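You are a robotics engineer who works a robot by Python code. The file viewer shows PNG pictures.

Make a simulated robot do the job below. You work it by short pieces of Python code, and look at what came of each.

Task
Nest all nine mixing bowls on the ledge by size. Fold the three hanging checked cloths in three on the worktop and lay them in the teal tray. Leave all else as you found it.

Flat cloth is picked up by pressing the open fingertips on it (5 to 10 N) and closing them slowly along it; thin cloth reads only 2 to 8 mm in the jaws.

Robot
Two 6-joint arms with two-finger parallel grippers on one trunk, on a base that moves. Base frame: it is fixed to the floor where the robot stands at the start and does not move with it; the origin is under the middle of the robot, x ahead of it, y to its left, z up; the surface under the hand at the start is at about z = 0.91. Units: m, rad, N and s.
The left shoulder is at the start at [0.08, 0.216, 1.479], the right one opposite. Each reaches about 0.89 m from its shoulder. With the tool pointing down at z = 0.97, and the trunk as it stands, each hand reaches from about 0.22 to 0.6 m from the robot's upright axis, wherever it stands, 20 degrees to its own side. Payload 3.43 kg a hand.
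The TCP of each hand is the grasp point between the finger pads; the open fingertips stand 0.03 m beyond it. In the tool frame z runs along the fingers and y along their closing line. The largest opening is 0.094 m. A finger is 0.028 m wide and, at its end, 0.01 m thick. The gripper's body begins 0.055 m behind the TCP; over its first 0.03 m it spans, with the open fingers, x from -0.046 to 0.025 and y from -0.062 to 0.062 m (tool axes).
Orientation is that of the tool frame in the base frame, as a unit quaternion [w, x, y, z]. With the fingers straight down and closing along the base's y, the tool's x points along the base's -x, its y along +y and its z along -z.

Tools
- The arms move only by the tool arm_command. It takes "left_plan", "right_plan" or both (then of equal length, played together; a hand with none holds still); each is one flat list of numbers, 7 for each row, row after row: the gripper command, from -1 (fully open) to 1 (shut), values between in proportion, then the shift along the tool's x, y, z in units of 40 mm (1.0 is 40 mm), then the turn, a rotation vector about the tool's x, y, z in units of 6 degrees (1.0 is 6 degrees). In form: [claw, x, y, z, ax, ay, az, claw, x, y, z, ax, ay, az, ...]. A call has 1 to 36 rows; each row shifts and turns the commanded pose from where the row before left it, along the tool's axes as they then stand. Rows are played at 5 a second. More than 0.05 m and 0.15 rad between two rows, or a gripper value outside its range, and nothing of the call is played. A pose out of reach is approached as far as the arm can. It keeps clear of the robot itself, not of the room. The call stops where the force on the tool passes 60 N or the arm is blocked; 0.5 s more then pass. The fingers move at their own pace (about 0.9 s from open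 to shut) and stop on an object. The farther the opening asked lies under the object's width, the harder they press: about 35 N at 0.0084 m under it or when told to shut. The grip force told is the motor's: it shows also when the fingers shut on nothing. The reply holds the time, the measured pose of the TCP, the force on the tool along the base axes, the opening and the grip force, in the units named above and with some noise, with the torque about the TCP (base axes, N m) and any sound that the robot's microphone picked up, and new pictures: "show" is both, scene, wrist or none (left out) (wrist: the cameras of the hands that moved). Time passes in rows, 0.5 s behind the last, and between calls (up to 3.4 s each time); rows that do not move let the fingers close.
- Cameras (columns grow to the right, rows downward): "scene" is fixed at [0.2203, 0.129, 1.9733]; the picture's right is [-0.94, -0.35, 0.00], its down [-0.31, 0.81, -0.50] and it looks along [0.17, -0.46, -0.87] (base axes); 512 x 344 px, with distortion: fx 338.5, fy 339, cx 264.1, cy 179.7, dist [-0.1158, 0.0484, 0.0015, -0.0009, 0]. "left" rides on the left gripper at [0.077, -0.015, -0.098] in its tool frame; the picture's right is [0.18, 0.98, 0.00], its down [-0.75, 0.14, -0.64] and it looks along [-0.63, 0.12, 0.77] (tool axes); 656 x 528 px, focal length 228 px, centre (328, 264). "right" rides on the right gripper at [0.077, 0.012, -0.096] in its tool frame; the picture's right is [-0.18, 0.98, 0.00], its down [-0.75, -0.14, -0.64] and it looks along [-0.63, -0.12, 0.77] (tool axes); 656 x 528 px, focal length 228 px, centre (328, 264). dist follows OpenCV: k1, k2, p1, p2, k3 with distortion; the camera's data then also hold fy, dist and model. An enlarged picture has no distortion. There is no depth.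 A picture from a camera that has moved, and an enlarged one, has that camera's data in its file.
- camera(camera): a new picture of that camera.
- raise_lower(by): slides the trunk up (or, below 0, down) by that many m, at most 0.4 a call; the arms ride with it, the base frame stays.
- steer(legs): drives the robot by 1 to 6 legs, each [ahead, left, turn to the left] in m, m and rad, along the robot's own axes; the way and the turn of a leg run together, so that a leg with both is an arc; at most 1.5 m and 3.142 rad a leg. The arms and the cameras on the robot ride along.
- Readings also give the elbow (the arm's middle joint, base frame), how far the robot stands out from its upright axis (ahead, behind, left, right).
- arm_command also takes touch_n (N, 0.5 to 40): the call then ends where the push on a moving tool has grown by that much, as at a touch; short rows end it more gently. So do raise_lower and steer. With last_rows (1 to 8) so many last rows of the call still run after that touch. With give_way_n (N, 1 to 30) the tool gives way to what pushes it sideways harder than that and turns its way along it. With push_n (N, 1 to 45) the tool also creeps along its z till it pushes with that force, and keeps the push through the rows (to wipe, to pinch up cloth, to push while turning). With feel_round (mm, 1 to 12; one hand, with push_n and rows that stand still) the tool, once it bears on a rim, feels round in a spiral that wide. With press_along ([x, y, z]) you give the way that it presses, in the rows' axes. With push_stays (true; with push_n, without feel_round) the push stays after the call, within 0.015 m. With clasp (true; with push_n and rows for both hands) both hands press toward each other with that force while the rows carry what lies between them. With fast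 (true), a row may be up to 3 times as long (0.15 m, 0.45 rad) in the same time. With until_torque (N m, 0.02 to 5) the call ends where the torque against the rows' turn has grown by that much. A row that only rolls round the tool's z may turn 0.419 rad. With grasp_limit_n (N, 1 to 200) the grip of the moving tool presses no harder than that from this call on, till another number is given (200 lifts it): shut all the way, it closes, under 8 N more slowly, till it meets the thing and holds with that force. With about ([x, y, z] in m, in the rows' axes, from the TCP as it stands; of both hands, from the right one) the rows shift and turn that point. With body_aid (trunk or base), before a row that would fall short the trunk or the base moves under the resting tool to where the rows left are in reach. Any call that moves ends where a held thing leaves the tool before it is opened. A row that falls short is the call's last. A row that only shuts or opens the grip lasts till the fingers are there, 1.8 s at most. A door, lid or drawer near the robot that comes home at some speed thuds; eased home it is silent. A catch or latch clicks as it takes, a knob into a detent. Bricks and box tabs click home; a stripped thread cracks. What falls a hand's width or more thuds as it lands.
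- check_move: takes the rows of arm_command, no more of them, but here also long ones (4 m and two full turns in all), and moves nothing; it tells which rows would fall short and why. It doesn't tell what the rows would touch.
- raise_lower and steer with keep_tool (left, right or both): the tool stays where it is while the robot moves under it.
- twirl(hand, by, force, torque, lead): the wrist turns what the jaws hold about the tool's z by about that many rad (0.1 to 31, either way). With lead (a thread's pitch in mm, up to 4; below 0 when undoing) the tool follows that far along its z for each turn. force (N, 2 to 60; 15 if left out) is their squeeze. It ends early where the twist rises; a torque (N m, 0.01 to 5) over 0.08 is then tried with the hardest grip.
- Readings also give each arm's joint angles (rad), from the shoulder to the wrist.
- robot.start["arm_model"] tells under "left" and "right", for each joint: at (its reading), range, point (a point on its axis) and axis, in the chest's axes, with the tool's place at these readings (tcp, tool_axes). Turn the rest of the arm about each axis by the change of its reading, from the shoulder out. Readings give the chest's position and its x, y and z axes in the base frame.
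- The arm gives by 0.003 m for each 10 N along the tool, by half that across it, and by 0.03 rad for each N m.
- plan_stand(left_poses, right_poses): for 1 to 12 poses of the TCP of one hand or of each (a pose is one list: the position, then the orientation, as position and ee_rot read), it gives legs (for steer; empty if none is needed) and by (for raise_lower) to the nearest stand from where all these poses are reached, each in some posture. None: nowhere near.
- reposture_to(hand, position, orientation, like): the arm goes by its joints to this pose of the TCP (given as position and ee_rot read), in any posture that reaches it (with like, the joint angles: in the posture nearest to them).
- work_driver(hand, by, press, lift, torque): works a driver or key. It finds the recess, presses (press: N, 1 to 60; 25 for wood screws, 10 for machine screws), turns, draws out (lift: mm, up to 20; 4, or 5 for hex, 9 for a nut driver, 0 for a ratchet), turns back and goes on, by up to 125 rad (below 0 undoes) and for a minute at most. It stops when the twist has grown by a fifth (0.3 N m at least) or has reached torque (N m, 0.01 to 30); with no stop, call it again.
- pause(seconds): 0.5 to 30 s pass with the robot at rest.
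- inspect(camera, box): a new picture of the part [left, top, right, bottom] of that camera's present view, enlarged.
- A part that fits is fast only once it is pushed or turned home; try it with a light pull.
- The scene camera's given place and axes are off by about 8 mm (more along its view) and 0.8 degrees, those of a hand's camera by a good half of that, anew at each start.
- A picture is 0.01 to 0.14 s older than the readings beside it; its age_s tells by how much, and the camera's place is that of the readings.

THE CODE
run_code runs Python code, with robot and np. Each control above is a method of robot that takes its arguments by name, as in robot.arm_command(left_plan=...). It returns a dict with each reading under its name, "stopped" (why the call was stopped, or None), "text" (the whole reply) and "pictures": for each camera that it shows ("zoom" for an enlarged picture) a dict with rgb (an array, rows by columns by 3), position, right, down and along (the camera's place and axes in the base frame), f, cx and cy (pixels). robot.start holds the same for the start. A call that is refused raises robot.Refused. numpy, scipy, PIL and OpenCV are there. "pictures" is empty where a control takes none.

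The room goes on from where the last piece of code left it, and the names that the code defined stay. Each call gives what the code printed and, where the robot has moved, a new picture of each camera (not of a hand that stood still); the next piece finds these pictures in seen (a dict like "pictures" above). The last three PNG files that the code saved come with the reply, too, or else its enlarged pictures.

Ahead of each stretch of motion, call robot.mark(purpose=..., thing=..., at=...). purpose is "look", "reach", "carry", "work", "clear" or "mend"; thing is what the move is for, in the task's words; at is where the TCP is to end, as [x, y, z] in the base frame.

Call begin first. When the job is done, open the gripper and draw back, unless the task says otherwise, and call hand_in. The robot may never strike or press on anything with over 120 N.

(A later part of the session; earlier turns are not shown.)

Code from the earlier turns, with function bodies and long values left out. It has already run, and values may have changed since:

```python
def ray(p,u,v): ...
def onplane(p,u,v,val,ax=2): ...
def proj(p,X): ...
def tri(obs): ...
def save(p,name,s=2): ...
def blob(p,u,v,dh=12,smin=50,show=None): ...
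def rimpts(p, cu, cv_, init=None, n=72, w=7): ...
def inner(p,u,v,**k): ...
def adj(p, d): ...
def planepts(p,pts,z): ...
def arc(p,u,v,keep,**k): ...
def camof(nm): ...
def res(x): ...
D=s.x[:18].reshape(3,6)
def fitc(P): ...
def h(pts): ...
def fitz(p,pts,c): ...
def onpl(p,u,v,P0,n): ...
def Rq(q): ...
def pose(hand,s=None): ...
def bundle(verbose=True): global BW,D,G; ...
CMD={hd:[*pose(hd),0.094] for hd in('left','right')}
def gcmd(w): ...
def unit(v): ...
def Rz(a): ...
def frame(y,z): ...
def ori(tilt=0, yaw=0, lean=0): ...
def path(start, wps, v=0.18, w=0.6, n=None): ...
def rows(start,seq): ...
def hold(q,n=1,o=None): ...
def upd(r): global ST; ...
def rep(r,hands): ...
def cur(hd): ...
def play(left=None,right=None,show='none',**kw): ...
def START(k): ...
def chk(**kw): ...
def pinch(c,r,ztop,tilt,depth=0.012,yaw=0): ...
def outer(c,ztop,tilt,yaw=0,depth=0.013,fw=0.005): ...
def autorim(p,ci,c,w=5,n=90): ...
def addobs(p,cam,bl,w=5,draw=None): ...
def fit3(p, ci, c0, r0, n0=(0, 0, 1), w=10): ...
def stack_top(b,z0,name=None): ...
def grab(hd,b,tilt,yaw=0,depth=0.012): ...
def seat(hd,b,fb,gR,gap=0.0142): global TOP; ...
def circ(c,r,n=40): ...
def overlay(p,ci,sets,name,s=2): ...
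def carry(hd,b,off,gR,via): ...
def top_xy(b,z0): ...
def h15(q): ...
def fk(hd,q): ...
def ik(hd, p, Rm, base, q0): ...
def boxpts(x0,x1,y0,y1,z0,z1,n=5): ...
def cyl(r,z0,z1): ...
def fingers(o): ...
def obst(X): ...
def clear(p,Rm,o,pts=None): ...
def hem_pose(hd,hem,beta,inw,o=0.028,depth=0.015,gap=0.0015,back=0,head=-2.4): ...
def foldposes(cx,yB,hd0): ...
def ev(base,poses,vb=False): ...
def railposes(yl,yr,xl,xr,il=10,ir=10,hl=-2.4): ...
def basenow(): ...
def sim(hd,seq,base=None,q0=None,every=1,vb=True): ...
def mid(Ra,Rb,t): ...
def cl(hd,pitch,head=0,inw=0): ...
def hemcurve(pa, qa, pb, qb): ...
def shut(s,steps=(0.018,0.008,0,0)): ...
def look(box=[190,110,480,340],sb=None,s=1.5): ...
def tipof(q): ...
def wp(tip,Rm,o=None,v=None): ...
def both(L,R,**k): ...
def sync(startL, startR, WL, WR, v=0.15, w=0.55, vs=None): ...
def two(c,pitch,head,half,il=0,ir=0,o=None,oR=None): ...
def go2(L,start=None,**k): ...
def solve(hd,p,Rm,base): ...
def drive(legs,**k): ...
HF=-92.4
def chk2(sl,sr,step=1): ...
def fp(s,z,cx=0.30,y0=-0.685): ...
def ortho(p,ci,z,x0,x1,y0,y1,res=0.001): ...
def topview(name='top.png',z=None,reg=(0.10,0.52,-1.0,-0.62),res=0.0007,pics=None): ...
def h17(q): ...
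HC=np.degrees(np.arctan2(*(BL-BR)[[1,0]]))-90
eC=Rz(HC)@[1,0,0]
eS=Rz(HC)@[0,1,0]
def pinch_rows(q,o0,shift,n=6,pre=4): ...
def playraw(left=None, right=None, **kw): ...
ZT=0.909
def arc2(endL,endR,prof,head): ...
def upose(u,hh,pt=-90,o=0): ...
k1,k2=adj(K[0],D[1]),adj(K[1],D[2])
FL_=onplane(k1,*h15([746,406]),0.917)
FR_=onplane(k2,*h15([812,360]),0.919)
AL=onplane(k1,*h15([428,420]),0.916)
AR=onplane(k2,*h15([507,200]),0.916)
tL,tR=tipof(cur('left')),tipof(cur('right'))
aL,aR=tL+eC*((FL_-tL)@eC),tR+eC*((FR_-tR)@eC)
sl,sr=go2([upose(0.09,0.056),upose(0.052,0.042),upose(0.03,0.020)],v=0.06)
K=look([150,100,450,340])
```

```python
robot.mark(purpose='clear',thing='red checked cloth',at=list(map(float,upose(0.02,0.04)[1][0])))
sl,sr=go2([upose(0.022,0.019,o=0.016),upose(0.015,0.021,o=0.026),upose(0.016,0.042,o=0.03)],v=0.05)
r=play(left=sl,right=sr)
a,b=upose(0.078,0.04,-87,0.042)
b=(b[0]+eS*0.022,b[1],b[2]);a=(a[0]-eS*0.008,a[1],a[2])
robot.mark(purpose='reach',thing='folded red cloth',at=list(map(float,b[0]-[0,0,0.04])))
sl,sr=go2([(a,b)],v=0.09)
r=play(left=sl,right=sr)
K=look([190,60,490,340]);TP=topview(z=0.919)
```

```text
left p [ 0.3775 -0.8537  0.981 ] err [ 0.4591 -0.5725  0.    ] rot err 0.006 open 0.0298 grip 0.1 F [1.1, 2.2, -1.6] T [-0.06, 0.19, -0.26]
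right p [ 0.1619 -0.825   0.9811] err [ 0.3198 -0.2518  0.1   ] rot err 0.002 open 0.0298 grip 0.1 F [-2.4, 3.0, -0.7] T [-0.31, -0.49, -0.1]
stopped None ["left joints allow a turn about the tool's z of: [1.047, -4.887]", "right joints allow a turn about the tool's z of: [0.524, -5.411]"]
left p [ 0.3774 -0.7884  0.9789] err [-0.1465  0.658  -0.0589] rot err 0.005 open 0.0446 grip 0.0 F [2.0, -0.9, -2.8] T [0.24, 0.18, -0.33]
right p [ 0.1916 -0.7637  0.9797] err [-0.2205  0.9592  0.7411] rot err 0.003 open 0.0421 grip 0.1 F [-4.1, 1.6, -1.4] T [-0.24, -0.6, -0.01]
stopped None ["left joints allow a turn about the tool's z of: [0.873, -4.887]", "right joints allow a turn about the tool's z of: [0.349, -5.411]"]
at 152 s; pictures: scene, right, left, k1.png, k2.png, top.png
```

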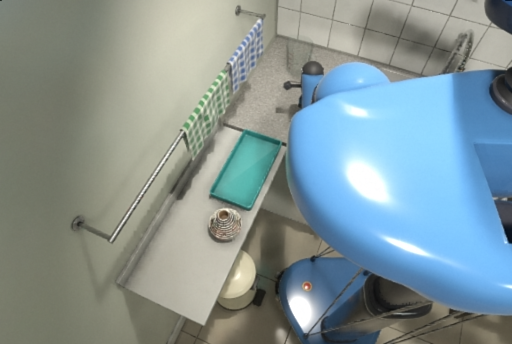

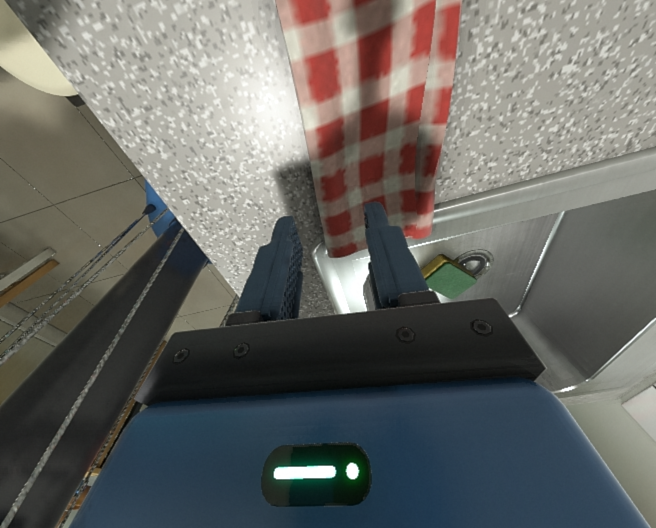

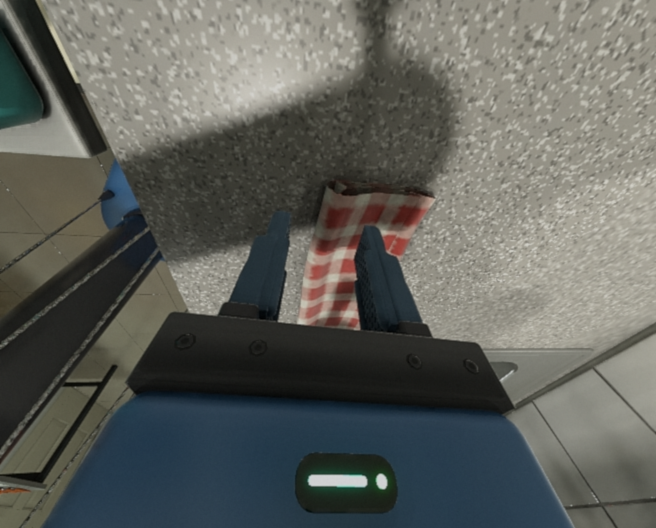

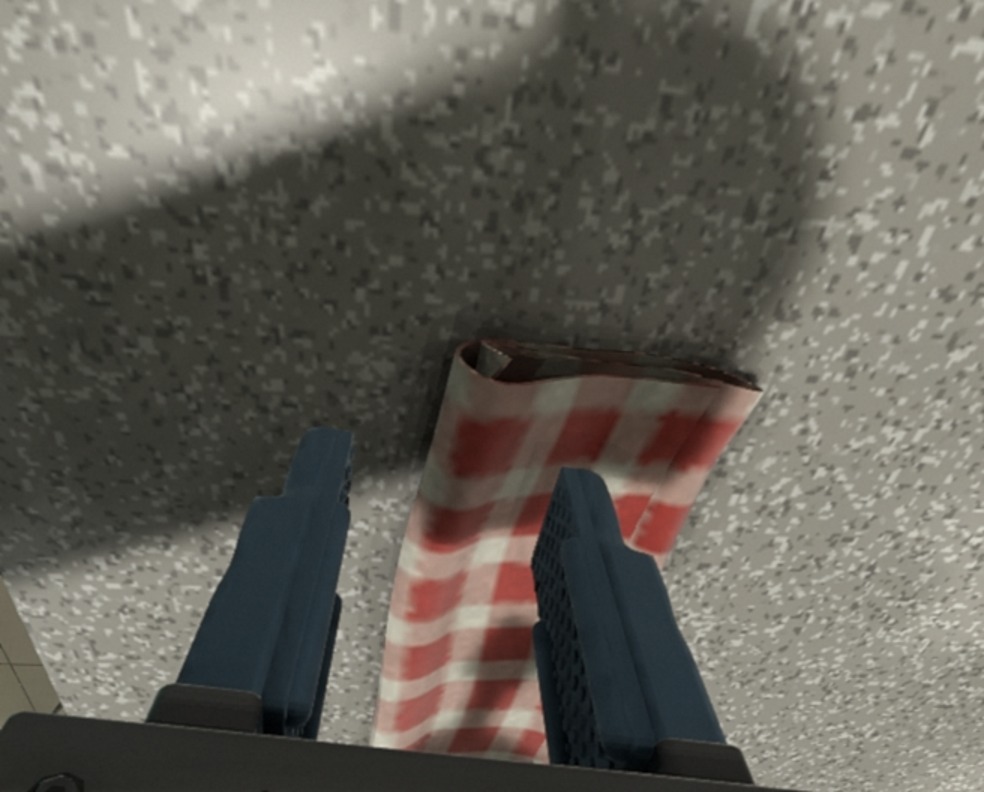

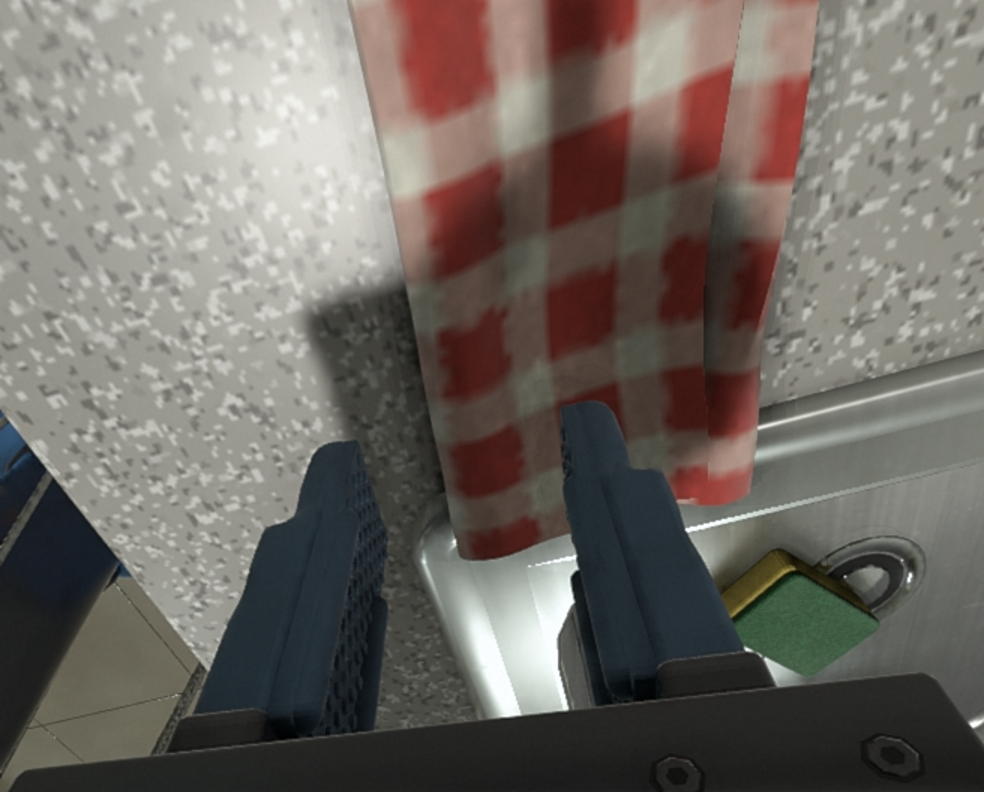

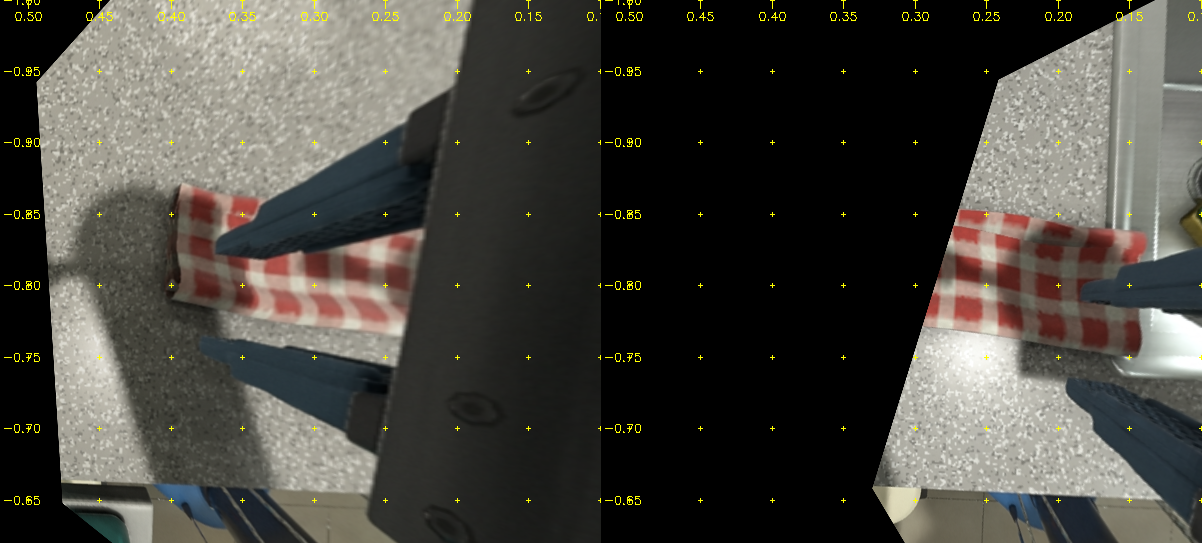

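```python
k1,k2=adj(K[0],D[1]),adj(K[1],D[2])
NL=onplane(k1,*h15([436,430]),0.92);NR=onplane(k2,*h15([428,400]),0.92);print(NL,NR)
o0=0.038
tL,tR=tipof(cur('left')),tipof(cur('right'))
gl=tL+eC*((NL-tL)@eC+0.026-o0/2);gr=tR+eC*((NR-tR)@eC+0.026-o0/2);gl[2]=gr[2]=ZT+0.010
RL_,RR_=cl('left',-85,HC),cl('right',-85,HC)
sl,sr=go2([(wp(gl,RL_,o0),wp(gr,RR_,o0))],v=0.06)
robot.mark(purpose='reach',thing='folded red cloth',at=list(map(float,sr[-1][0])))
r=play(left=sl,right=sr)
r=playraw(left=pinch_rows(CMD['left'],o0,eC,pre=3),right=pinch_rows(CMD['right'],o0,eC,pre=3),push_n=7)
print(tipof(cur('left')),tipof(cur('right')))
a,b=cur('left'),cur('right');dzs=(0.002,0.004,0.008,0.015,0.025,0.034)
robot.mark(purpose='carry',thing='folded red cloth',at=[0.52,-0.57,0.96])
r=play(left=[[a[0]+[0,0,dz]+eC*dz*0.25,a[1],0.0] for dz in dzs],right=[[b[0]+[0,0,dz]+eC*dz*0.25,b[1],0.0] for dz in dzs])
K=look([230,120,470,320])
```

```text
[ 0.3807 -0.7874  0.92  ] [ 0.1983 -0.7581  0.92  ]
left p [ 0.3772 -0.792   0.9486] err [ 0.2638 -0.7199 -0.2858] rot err 0.005 open 0.0387 grip 0.1 F [1.2, 1.9, -0.9] T [-0.15, 0.1, -0.26]
right p [ 0.1921 -0.7617  0.9482] err [ 0.188  -0.0249 -0.6858] rot err 0.006 open 0.0381 grip 0.1 F [-2.5, 1.3, 0.4] T [-0.25, -0.48, -0.03]
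stopped None ["left joints allow a turn about the tool's z of: [0.873, -4.887]", "right joints allow a turn about the tool's z of: [0.349, -5.585]"]
left p [ 0.374  -0.8101  0.9428] err [-0.6142 -1.4746 -6.0858] rot err 0.013 open 0.0098 grip 34.5 F [2.8, 4.7, 4.8] T [-0.28, 0.33, -0.24]
right p [ 0.1904 -0.7797  0.9422] err [ 0.81   -0.6796 -6.6858] rot err 0.004 open 0.0086 grip 29.2 F [-1.3, 3.4, 6.3] T [-0.42, -0.29, 0.04]
stopped None ["left joints allow a turn about the tool's z of: [0.873, -4.887]", "right joints allow a turn about the tool's z of: [0.349, -5.411]"]
[ 0.3737 -0.8129  0.9129] [ 0.19   -0.7824  0.9123]
left p [ 0.3732 -0.8191  0.9715] err [ 0.3278 -0.5752 -5.3   ] rot err 0.007 open 0.0093 grip 32.3 F [-0.1, 1.6, -1.8] T [-0.06, 0.09, -0.28]
right p [ 0.1882 -0.7895  0.9719] err [-1.0722 -1.3752 -4.3   ] rot err 0.004 open 0.0083 grip 28.3 F [-2.0, 2.9, -1.6] T [-0.51, -0.56, -0.11]
stopped None ["left joints allow a turn about the tool's z of: [0.873, -4.887]", "right joints allow a turn about the tool's z of: [0.349, -5.411]"]
at 158 s; pictures: scene, right, left, k1.png, k2.png
```

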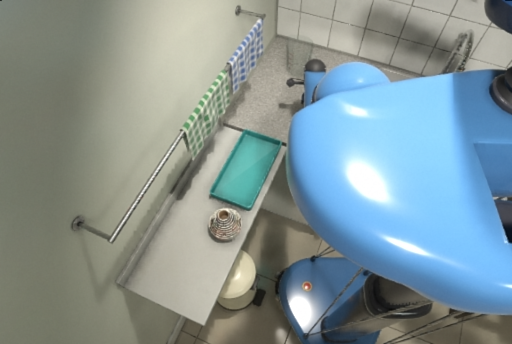

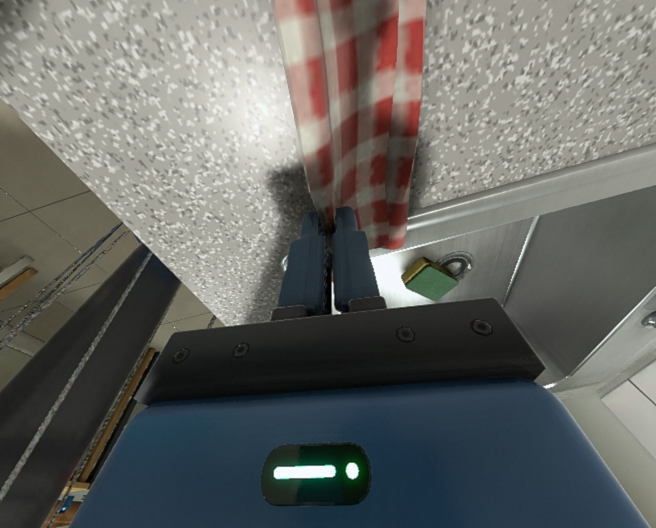

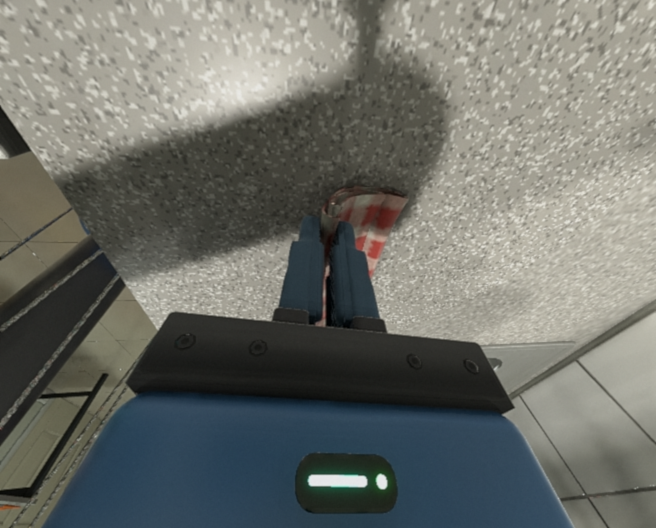

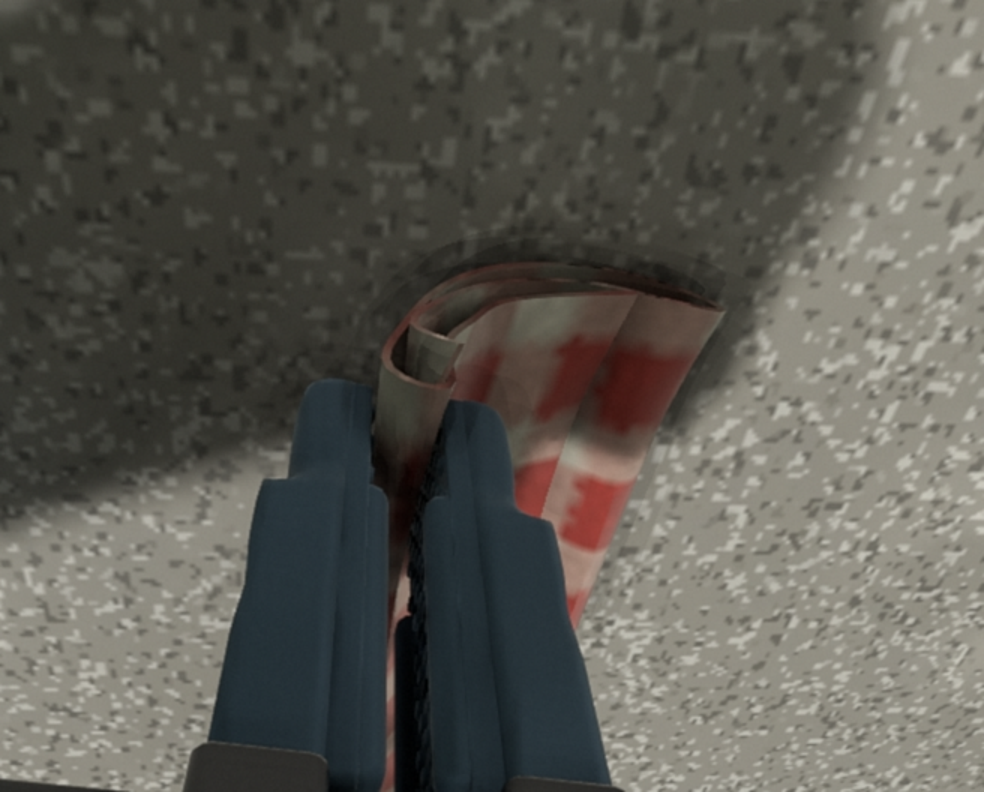

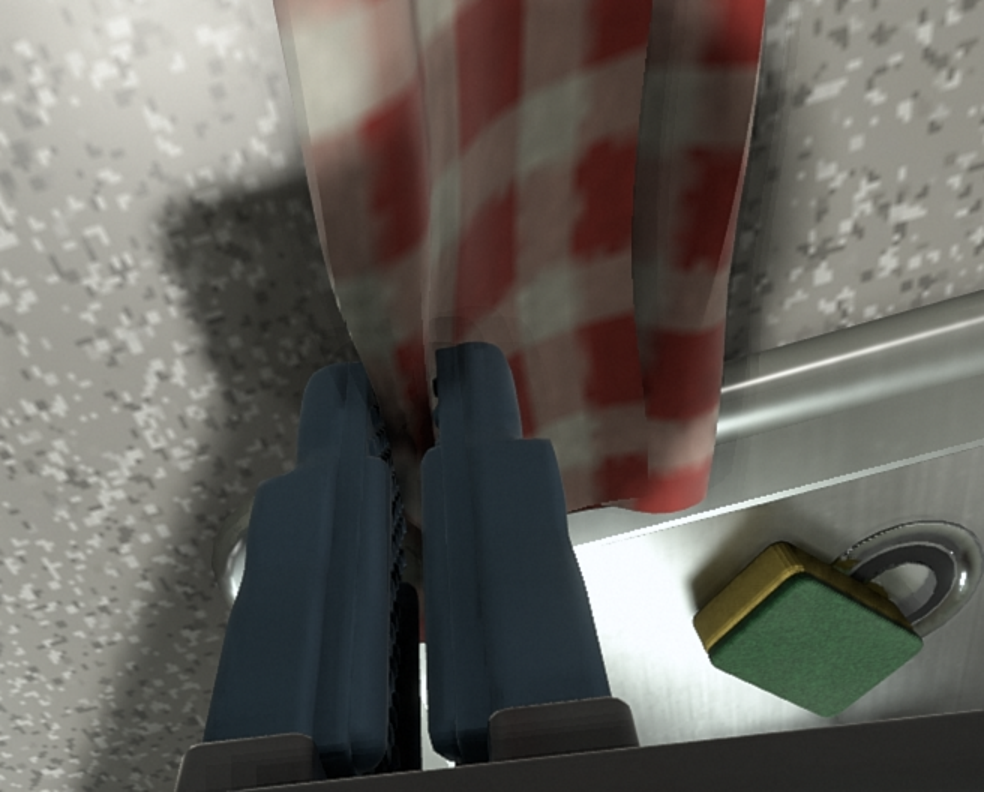

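```python
TZ=robot.inspect(camera='scene',box=[195,120,300,215])['pictures']['zoom'];tz=adj(TZ,D[0]);save(TZ,'k3.png',2)
def rot_about(q,base,deg):
    c=np.array([base[0],base[1],0]);M=Rz(deg);return (c+M@(q[0]-c),M@q[1],q[2])
tL,tR=tipof(cur('left')),tipof(cur('right'));half=np.linalg.norm(tL-tR)/2;print(half)
B0=basenow();HT=-22;dturn=HT-B0[2];B1_=(B0[0],B0[1],HT,B0[3])
tgt=two((0.51,-0.49,1.035),-68,-6,half)
pre=[rot_about(q,B0,-dturn) for q in tgt]
c0=(tL+tR)/2
sl,sr=go2([two(c0+eC*0.008+[0,0,0.055],-82,HC+3,half),tuple(pre)],v=0.13)
ql=sim('left',sl,vb=False);qr=sim('right',sr,vb=False);chk2(sl,sr)
print(tipof(pre[0]),tipof(pre[1]))
for d in np.linspace(0,dturn,6):
    b=(B0[0],B0[1],B0[2]+d,B0[3])
    for hd,q,qq in(('left',sl[-1],ql),('right',sr[-1],qr)): sim(hd,[rot_about(q,B0,d)],b,qq,vb=False)
st=(list(tgt[0][:2])+[0],list(tgt[1][:2])+[0])
a,b=go2([two((0.553,-0.476,0.985),-66,-2.3,half),two((0.52,-0.475,0.95),-66,-2.3,half),two((0.488,-0.474,0.925),-66,-2.3,half)],start=st,v=0.07)
sim('left',a,B1_,ql,vb=False);sim('right',b,B1_,qr,vb=False)
```

```text
0.09373250521101235
left 10 rows; margin 0.24 step 0.16 err 0.000 {'top': 0.046} q end [-0.38  0.18  1.9  -0.24 -1.77 -1.  ]
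right 10 rows; margin 0.22 step 0.15 err 0.000 {'top': 0.046} q end [-0.24  0.27  1.77  0.01 -1.66  1.54]
every row is in reach
[ 0.2558 -0.7554  1.035 ] [ 0.1029 -0.8639  1.035 ]
left 1 rows; margin 0.24 step 0.00 err 0.000 {} q end [-0.38  0.18  1.9  -0.24 -1.77 -1.  ]
right 1 rows; margin 0.34 step 0.00 err 0.000 {} q end [-0.24  0.27  1.77  0.01 -1.66  1.54]
left 1 rows; margin 0.24 step 0.00 err 0.000 {} q end [-0.38  0.18  1.9  -0.24 -1.77 -1.  ]
right 1 rows; margin 0.34 step 0.00 err 0.000 {} q end [-0.24  0.27  1.77  0.01 -1.66  1.54]
left 1 rows; margin 0.24 step 0.00 err 0.000 {} q end [-0.38  0.18  1.9  -0.24 -1.77 -1.  ]
right 1 rows; margin 0.34 step 0.00 err 0.000 {} q end [-0.24  0.27  1.77  0.01 -1.66  1.54]
left 1 rows; margin 0.24 step 0.00 err 0.000 {} q end [-0.38  0.18  1.9  -0.24 -1.77 -1.  ]
right 1 rows; margin 0.34 step 0.00 err 0.000 {} q end [-0.24  0.27  1.77  0.01 -1.66  1.54]
left 1 rows; margin 0.24 step 0.00 err 0.000 {} q end [-0.38  0.18  1.9  -0.24 -1.77 -1.  ]
right 1 rows; margin 0.34 step 0.00 err 0.000 {} q end [-0.24  0.27  1.77  0.01 -1.66  1.54]
left 1 rows; margin 0.24 step 0.00 err 0.000 {} q end [-0.38  0.18  1.9  -0.24 -1.77 -1.  ]
right 1 rows; margin 0.34 step 0.00 err 0.000 {} q end [-0.24  0.27  1.77  0.01 -1.66  1.54]
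left 13 rows; margin 0.26 step 0.04 err 0.000 {'stack': 0.029, 'ledge': 0.013, 'tray': 0.0} q end [-0.42  0.02  1.74 -0.29 -1.45 -0.81]
right 13 rows; margin 0.37 step 0.07 err 0.000 {'ledge': 0.013, 'tray': 0.0} q end [-0.26  0.14  1.59  0.04 -1.31  1.49]
at 158 s; pictures: scene, k3.png
```

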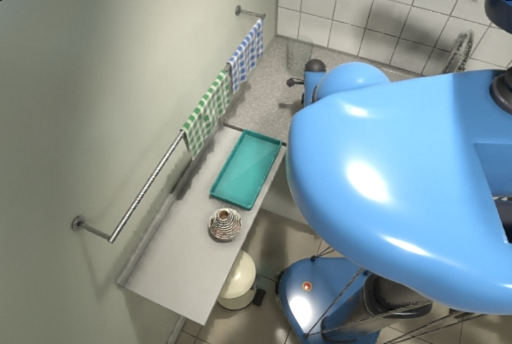

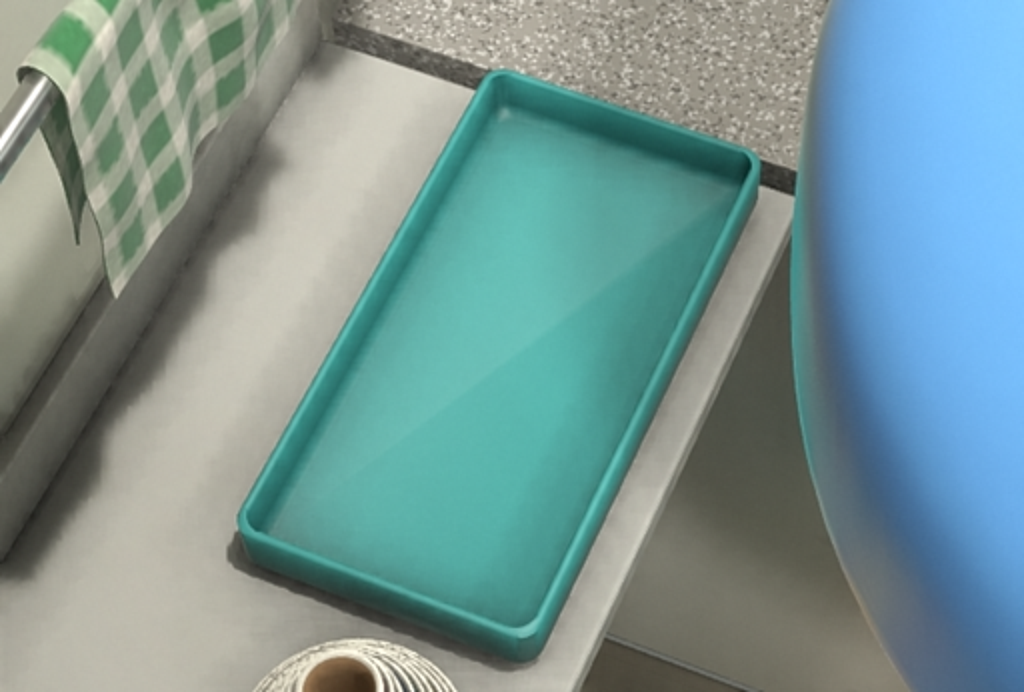

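```python
TC=np.array([onplane(tz,*h(q),0.938) for q in([243,526],[526,634],[756,157],[498,71])]);print(TC,TC.mean(0))
robot.mark(purpose='carry',thing='folded red cloth',at=[0.49,-0.57,0.955])
r=play(left=sl,right=sr)
assert r['left_opening']>0.004 and r['right_opening']>0.004
r=drive([[0,0,np.radians(dturn)]])
```

```text
[[ 0.5957 -0.3389  0.938 ]
 [ 0.4456 -0.332   0.938 ]
 [ 0.4329 -0.6357  0.938 ]
 [ 0.5832 -0.6426  0.938 ]] [ 0.5143 -0.4873  0.938 ]
left p [ 0.2492 -0.7469  1.0633] err [-0.0483 -0.6676  0.4845] rot err 0.006 open 0.0091 grip 31.7 F [1.3, -0.6, -1.4] T [-0.08, 0.08, -0.22]
right p [ 0.0962 -0.8546  1.0625] err [-0.2109  0.1858 -0.3155] rot err 0.002 open 0.008 grip 26.9 F [-0.4, 2.5, -1.1] T [-0.2, -0.18, -0.12]
stopped None ["left joints allow a turn about the tool's z of: [1.92, -4.014]", "right joints allow a turn about the tool's z of: [1.396, -4.538]"]
None [-0.0097, -0.2844, -0.385] [ -0.0093  -0.2841 -22.0302   1.4784] [ 0.5089 -0.3963  1.0628] [ 0.489  -0.5821  1.0623] 0.009 0.0026
['stands out: [0.6, 0.38, 0.36, 0.33]']
at 163 s; pictures: scene, right, left
```

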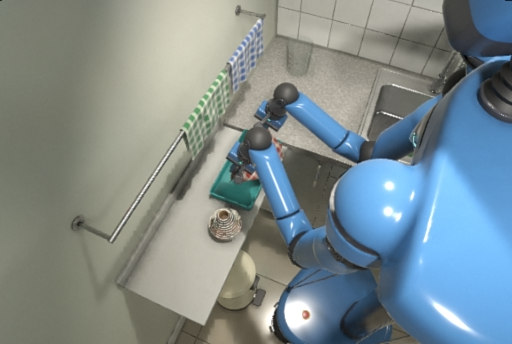

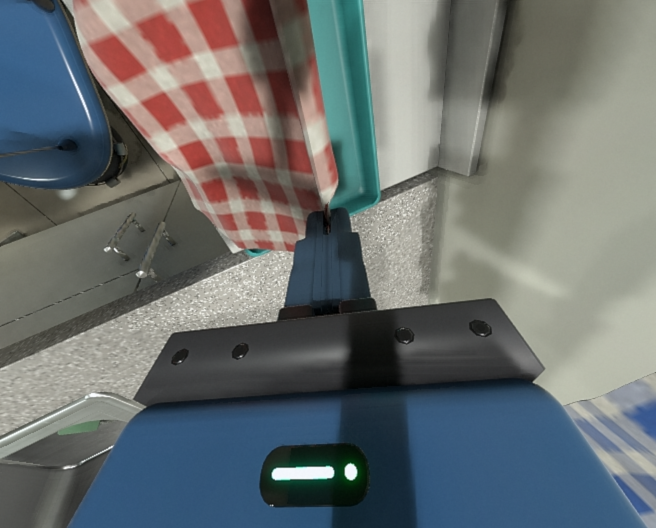

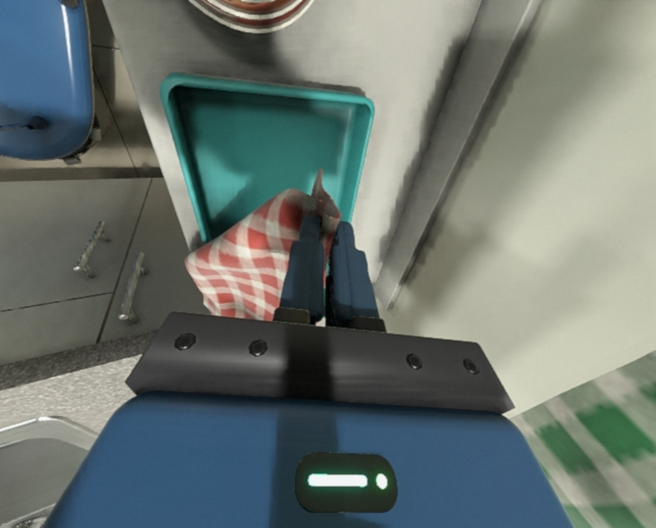

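```python
K1=robot.inspect(camera='left',box=[140,120,420,340])['pictures']['zoom'];K2=robot.inspect(camera='right',box=[50,0,420,300])['pictures']['zoom'];K3=robot.inspect(camera='scene',box=[195,110,310,215])['pictures']['zoom']
save(K1,'k1.png',1.7);save(K2,'k2.png',1.7);save(K3,'k3.png',2)
print(r['text'])
```

```text
clock: 163.2
left_position: [0.5089, -0.3963, 1.0628]
left_ee_rot: [0.143, 0.73, 0.656, 0.129]
left_ft_force: [-1.2, 0.8, -3.5]
left_ft_torque: [-0.15, -0.31, -0.21]
left_opening: 0.009
left_finger_force: 31.1
left_joint angles: [-0.38, 0.182, 0.0, 1.904, -0.239, -1.768, -0.998]
left_elbow: [0.219, -0.184, 1.129]
right_position: [0.489, -0.5821, 1.0623]
right_ee_rot: [0.142, 0.731, 0.656, 0.127]
right_ft_force: [-2.9, 0.6, -0.6]
right_ft_torque: [0.04, -0.4, -0.04]
right_opening: 0.0026
right_finger_force: 8.0
right_joint angles: [-0.244, 0.274, 0.0, 1.773, 0.012, -1.663, 1.543]
right_elbow: [0.116, -0.532, 1.14]
trunk travel left (down, up): [-0.81, 0.03]
robot x, y, heading: [-0.0097, -0.2844, -0.385]
stands out: [0.6, 0.38, 0.36, 0.33]
chest position: [-0.0093, -0.2841, 1.4784]
chest axes: [[0.927, -0.3751, -0.0002], [0.3751, 0.927, 0.0005], [0.0001, -0.0005, 1.0]]
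at 163 s; pictures: k1.png, k2.png, k3.png
```

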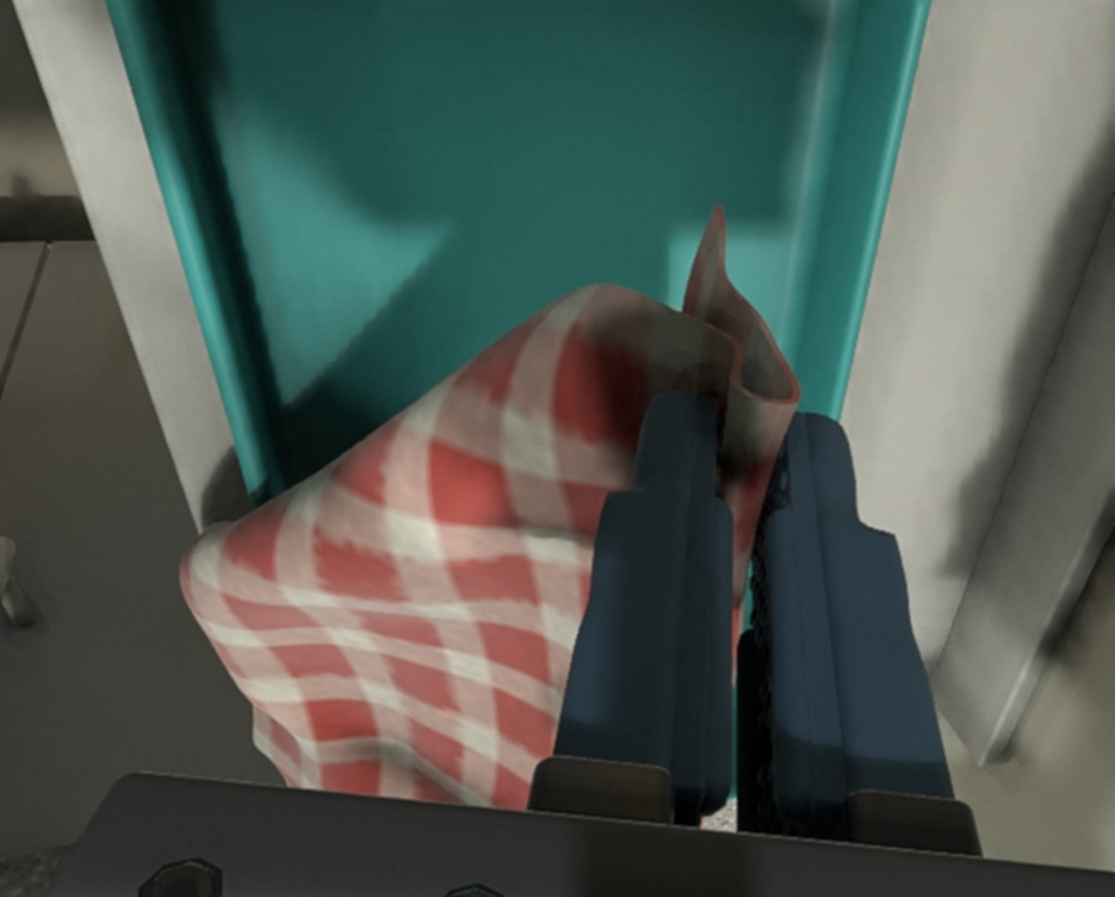

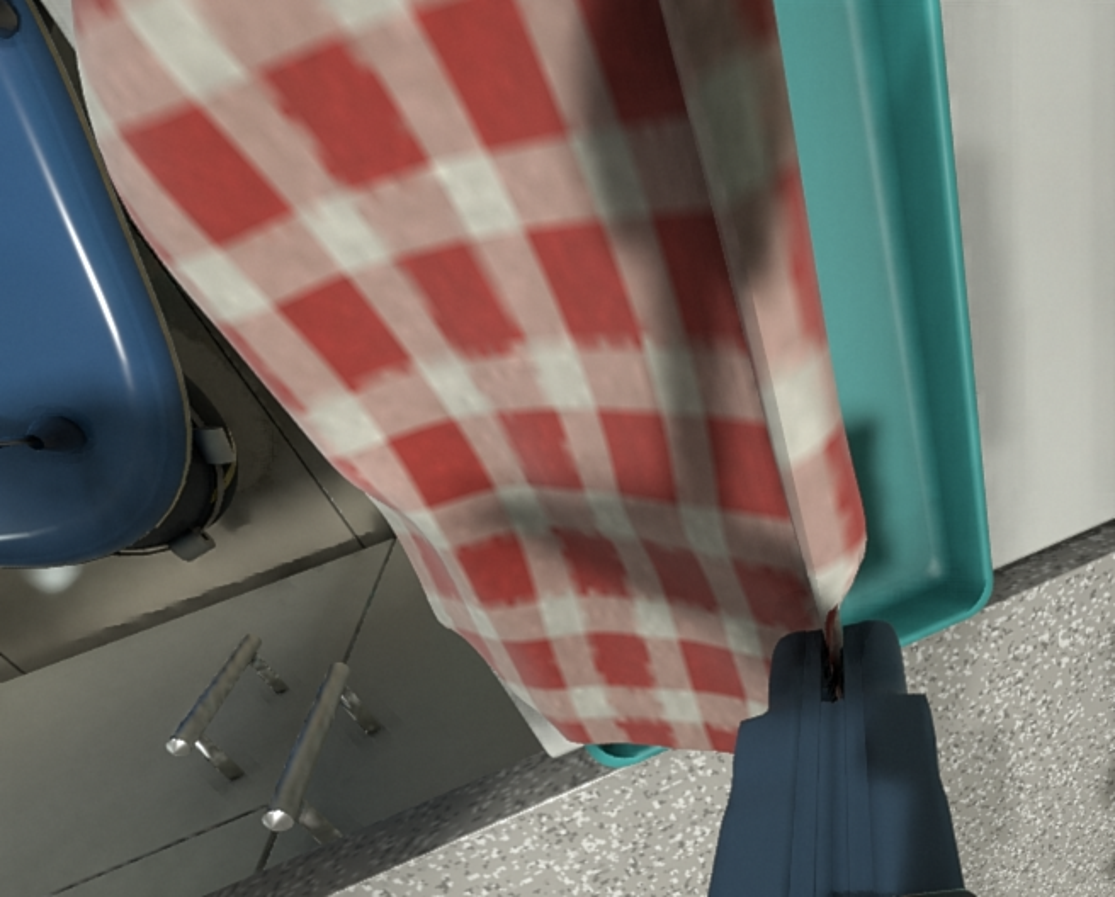

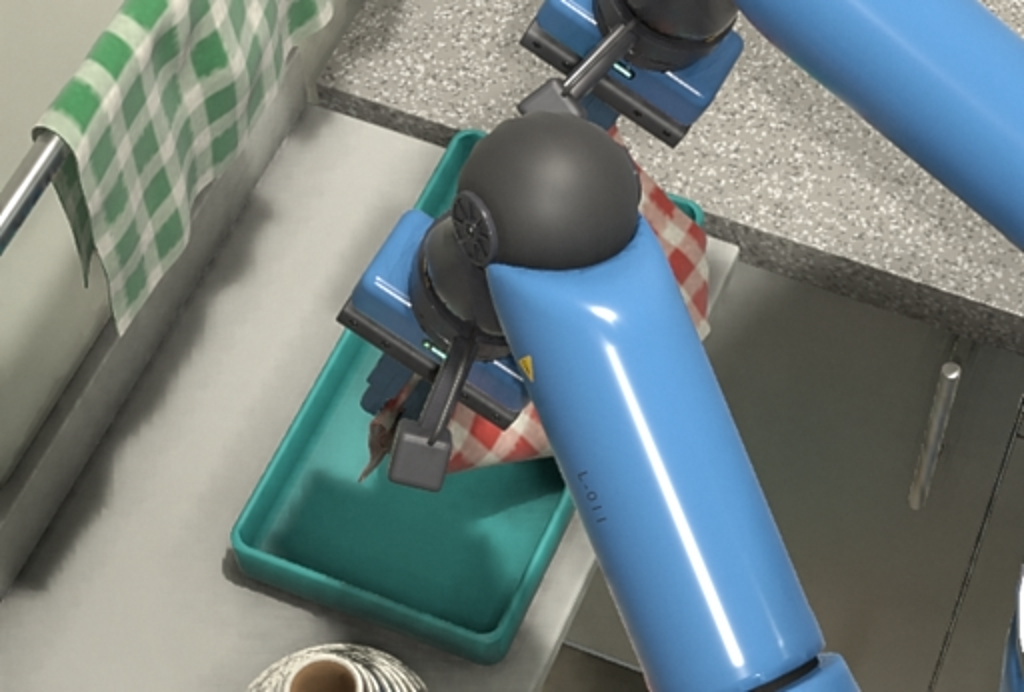

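```python
tL,tR=tipof(cur('left')),tipof(cur('right'));half=np.linalg.norm(tL-tR)/2;c0=(tL+tR)/2
B0=basenow();HFB=-72;dturn=HFB-B0[2];B1_=(B0[0],B0[1],HFB,B0[3])
def endpose(hd,tip,head,lean=6,tilt=0,o=None):
    return wp(tip,ori(tilt,head,lean if hd=='left' else -lean),o)
def fq(x,y,z): return np.array([x,y,ZT+z])
lift=two(c0+[-0.005,0.02,0.10],-58,-15,half)
L=[two(fq(0.325,-0.845,0.195),-55,HF,half,0,4),two(fq(0.327,-0.80,0.135),-58,HF,half,0,4),two(fq(0.33,-0.73,0.065),-62,HF,half,0,4),two(fq(0.332,-0.685,0.016),-65,HF,half,0,2),
   two(fq(0.31,-0.85,0.04),-93,HF,0.11),two(fq(0.31,-0.85,0.0),-93,HF,0.11),two(fq(0.312,-0.77,0.06),-80,HF,0.11),two(fq(0.315,-0.70,0.02),-65,HF,0.11),
   (endpose('left',fq(0.435,-0.725,0.04),HF),endpose('right',fq(0.19,-0.715,0.04),HF)),(endpose('left',fq(0.435,-0.725,0.0),HF),endpose('right',fq(0.19,-0.715,0.0),HF))]
sl=[[lift[0][0],lift[0][1],0]]+[list(rot_about((a[0],a[1],0),B0,-dturn)) for a,b in L]
sr=[[lift[1][0],lift[1][1],0]]+[list(rot_about((b[0],b[1],0),B0,-dturn)) for a,b in L]
chk2(sl,sr)
print([tipof(rot_about(q,B0,dturn)) for q in lift])
```

```text
left hand would fall short: row 7 (row 7: the arm is stretched; short by 0.017 m and 0.0 rad; another posture of the arm reaches the last pose; with body_aid the robot looks for a place from which the rows are in reach)
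[array([ 0.2636, -0.7583,  1.1348]), array([ 0.0943, -0.8374,  1.1348])]
at 163 s; pictures: scene
```

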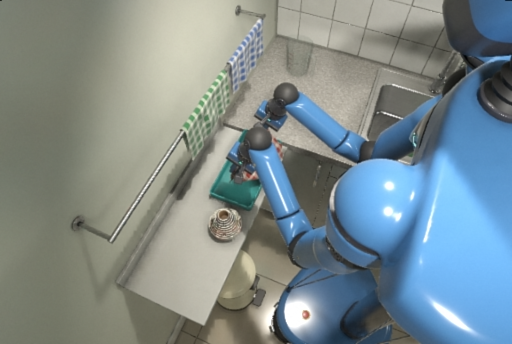

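```python
for dz in(0.03,0.04,0.05):
    sl=[[lift[0][0],lift[0][1],0]]+[list(rot_about((a[0]+[0,0,dz],a[1],0),B0,-dturn)) for a,b in L]
    sr=[[lift[1][0],lift[1][1],0]]+[list(rot_about((b[0]+[0,0,dz],b[1],0),B0,-dturn)) for a,b in L]
    print(dz);chk2(sl,sr)
```

```text
0.03
every row is in reach
0.04
every row is in reach
0.05
every row is in reach
at 163 s; pictures: scene
```

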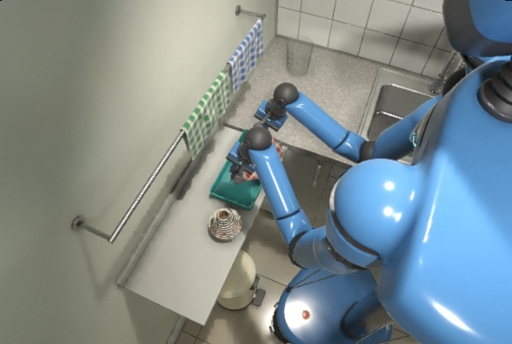

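```python
lift=two(c0+[-0.005,0.015,0.115],-56,-15,half)
sl,sr=go2([two(c0+[-0.015,0.003,0.05],-64,-8,half),lift],v=0.08)
sim('left',sl,vb=False);sim('right',sr,vb=False)
assert chk2(sl,sr)
robot.mark(purpose='mend',thing='red checked cloth',at=list(map(float,sr[-1][0])))
r=play(left=sl,right=sr)
```

```text
left 9 rows; margin 0.14 step 0.05 err 0.000 {} q end [-0.36  0.21  2.21 -0.28 -1.87 -1.24]
right 9 rows; margin 0.20 step 0.06 err 0.000 {} q end [-0.34  0.25  2.14 -0.12 -1.81  1.72]
every row is in reach
left p [ 0.514  -0.3809  1.1748] err [ 0.8534 -0.1101  0.1788] rot err 0.004 open 0.009 grip 31.0 F [-0.3, 0.4, 0.2] T [-0.02, -0.04, -0.28]
right p [ 0.4648 -0.561   1.175 ] err [0.0317 0.3401 0.3788] rot err 0.003 open 0.0026 grip 7.3 F [-1.2, 0.6, 0.0] T [0.0, -0.28, -0.06]
stopped None ["left joints allow a turn about the tool's z of: [1.745, -4.189]", "right joints allow a turn about the tool's z of: [1.222, -4.712]"]
at 166 s; pictures: scene, right, left
```

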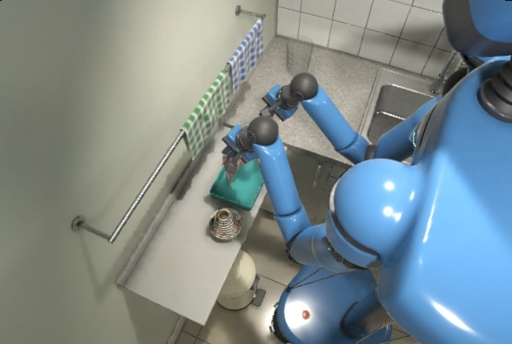

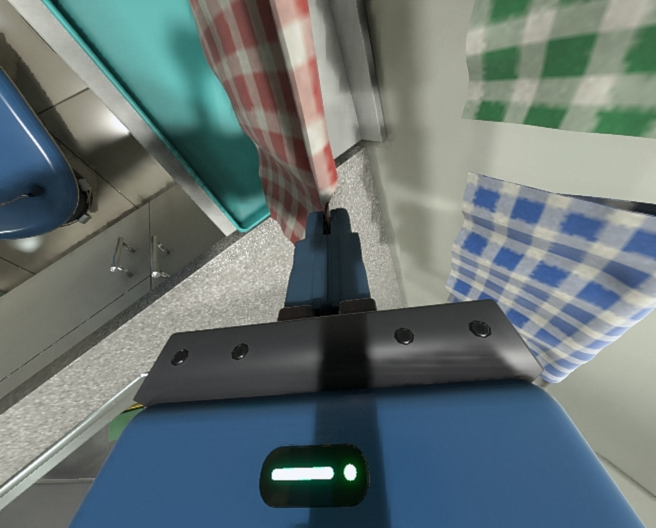

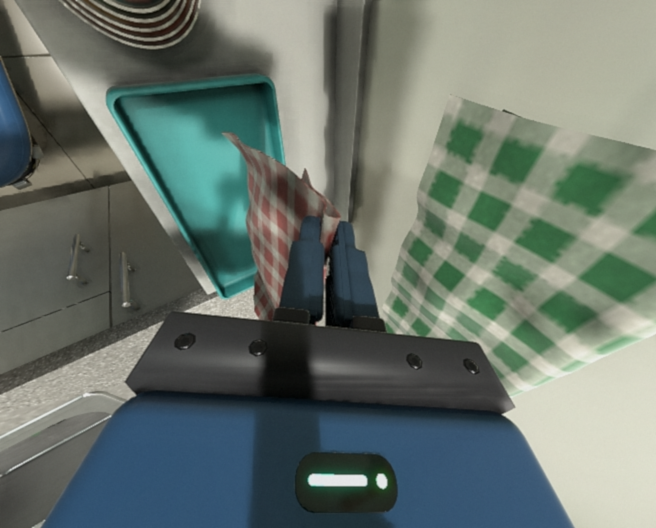

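```python
GL2=robot.inspect(camera='left',box=[370,60,656,400])['pictures']['zoom'];GR2=robot.inspect(camera='right',box=[420,60,656,320])['pictures']['zoom']
save(GL2,'gl2.png',1.5);save(GR2,'gr2.png',1.5)
robot.mark(purpose='mend',thing='red checked cloth',at=[0.23,-0.84,1.13])
r=drive([[0,0,np.radians(dturn)]])
assert r['right_opening']>0.001
sl,sr=go2([two(fq(0.325,-0.845,0.245),-52,HF,half,0,4)],v=0.13)
sim('left',sl,vb=False);sim('right',sr,vb=False)
assert chk2(sl,sr)
r=play(left=sl,right=sr)
r=robot.raise_lower(by=-0.045);upd(r)
for hd in CMD: CMD[hd]=cur(hd)
print(basenow(),tipof(cur('left')),tipof(cur('right')),r['left_opening'],r['right_opening'])
```

```text
None [-0.0095, -0.2819, -1.238] [ -0.0087  -0.2835 -71.0033   1.4784] [ 0.261  -0.7419  1.1745] [ 0.093  -0.8231  1.1748] 0.0091 0.0026
['stands out: [0.57, 0.4, 0.35, 0.38]']
left 8 rows; margin 0.16 step 0.10 err 0.000 {} q end [ 0.12  0.45  1.79  0.3  -1.64 -1.95]
right 8 rows; margin 0.21 step 0.09 err 0.000 {} q end [-0.66  0.51  1.69 -0.52 -1.73  2.37]
every row is in reach
left p [ 0.4191 -0.8308  1.1775] err [-0.0511 -0.34   -0.1403] rot err 0.005 open 0.0091 grip 31.9 F [-1.1, 0.3, -0.7] T [-0.09, 0.0, -0.2]
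right p [ 0.2306 -0.8224  1.1776] err [0.297  0.19   0.0173] rot err 0.003 open 0.0026 grip 7.5 F [0.1, 2.2, -0.5] T [-0.19, -0.32, 0.12]
stopped None ["left joints allow a turn about the tool's z of: [1.047, -4.887]", "right joints allow a turn about the tool's z of: [0.524, -5.236]"]
(-0.0093, -0.2833, np.float64(-70.97981057237841), 1.4329) [ 0.4176 -0.8483  1.1096] [ 0.2318 -0.8406  1.1099] 0.0091 0.0026
at 176 s; pictures: scene, right, left, gl2.png, gr2.png
```

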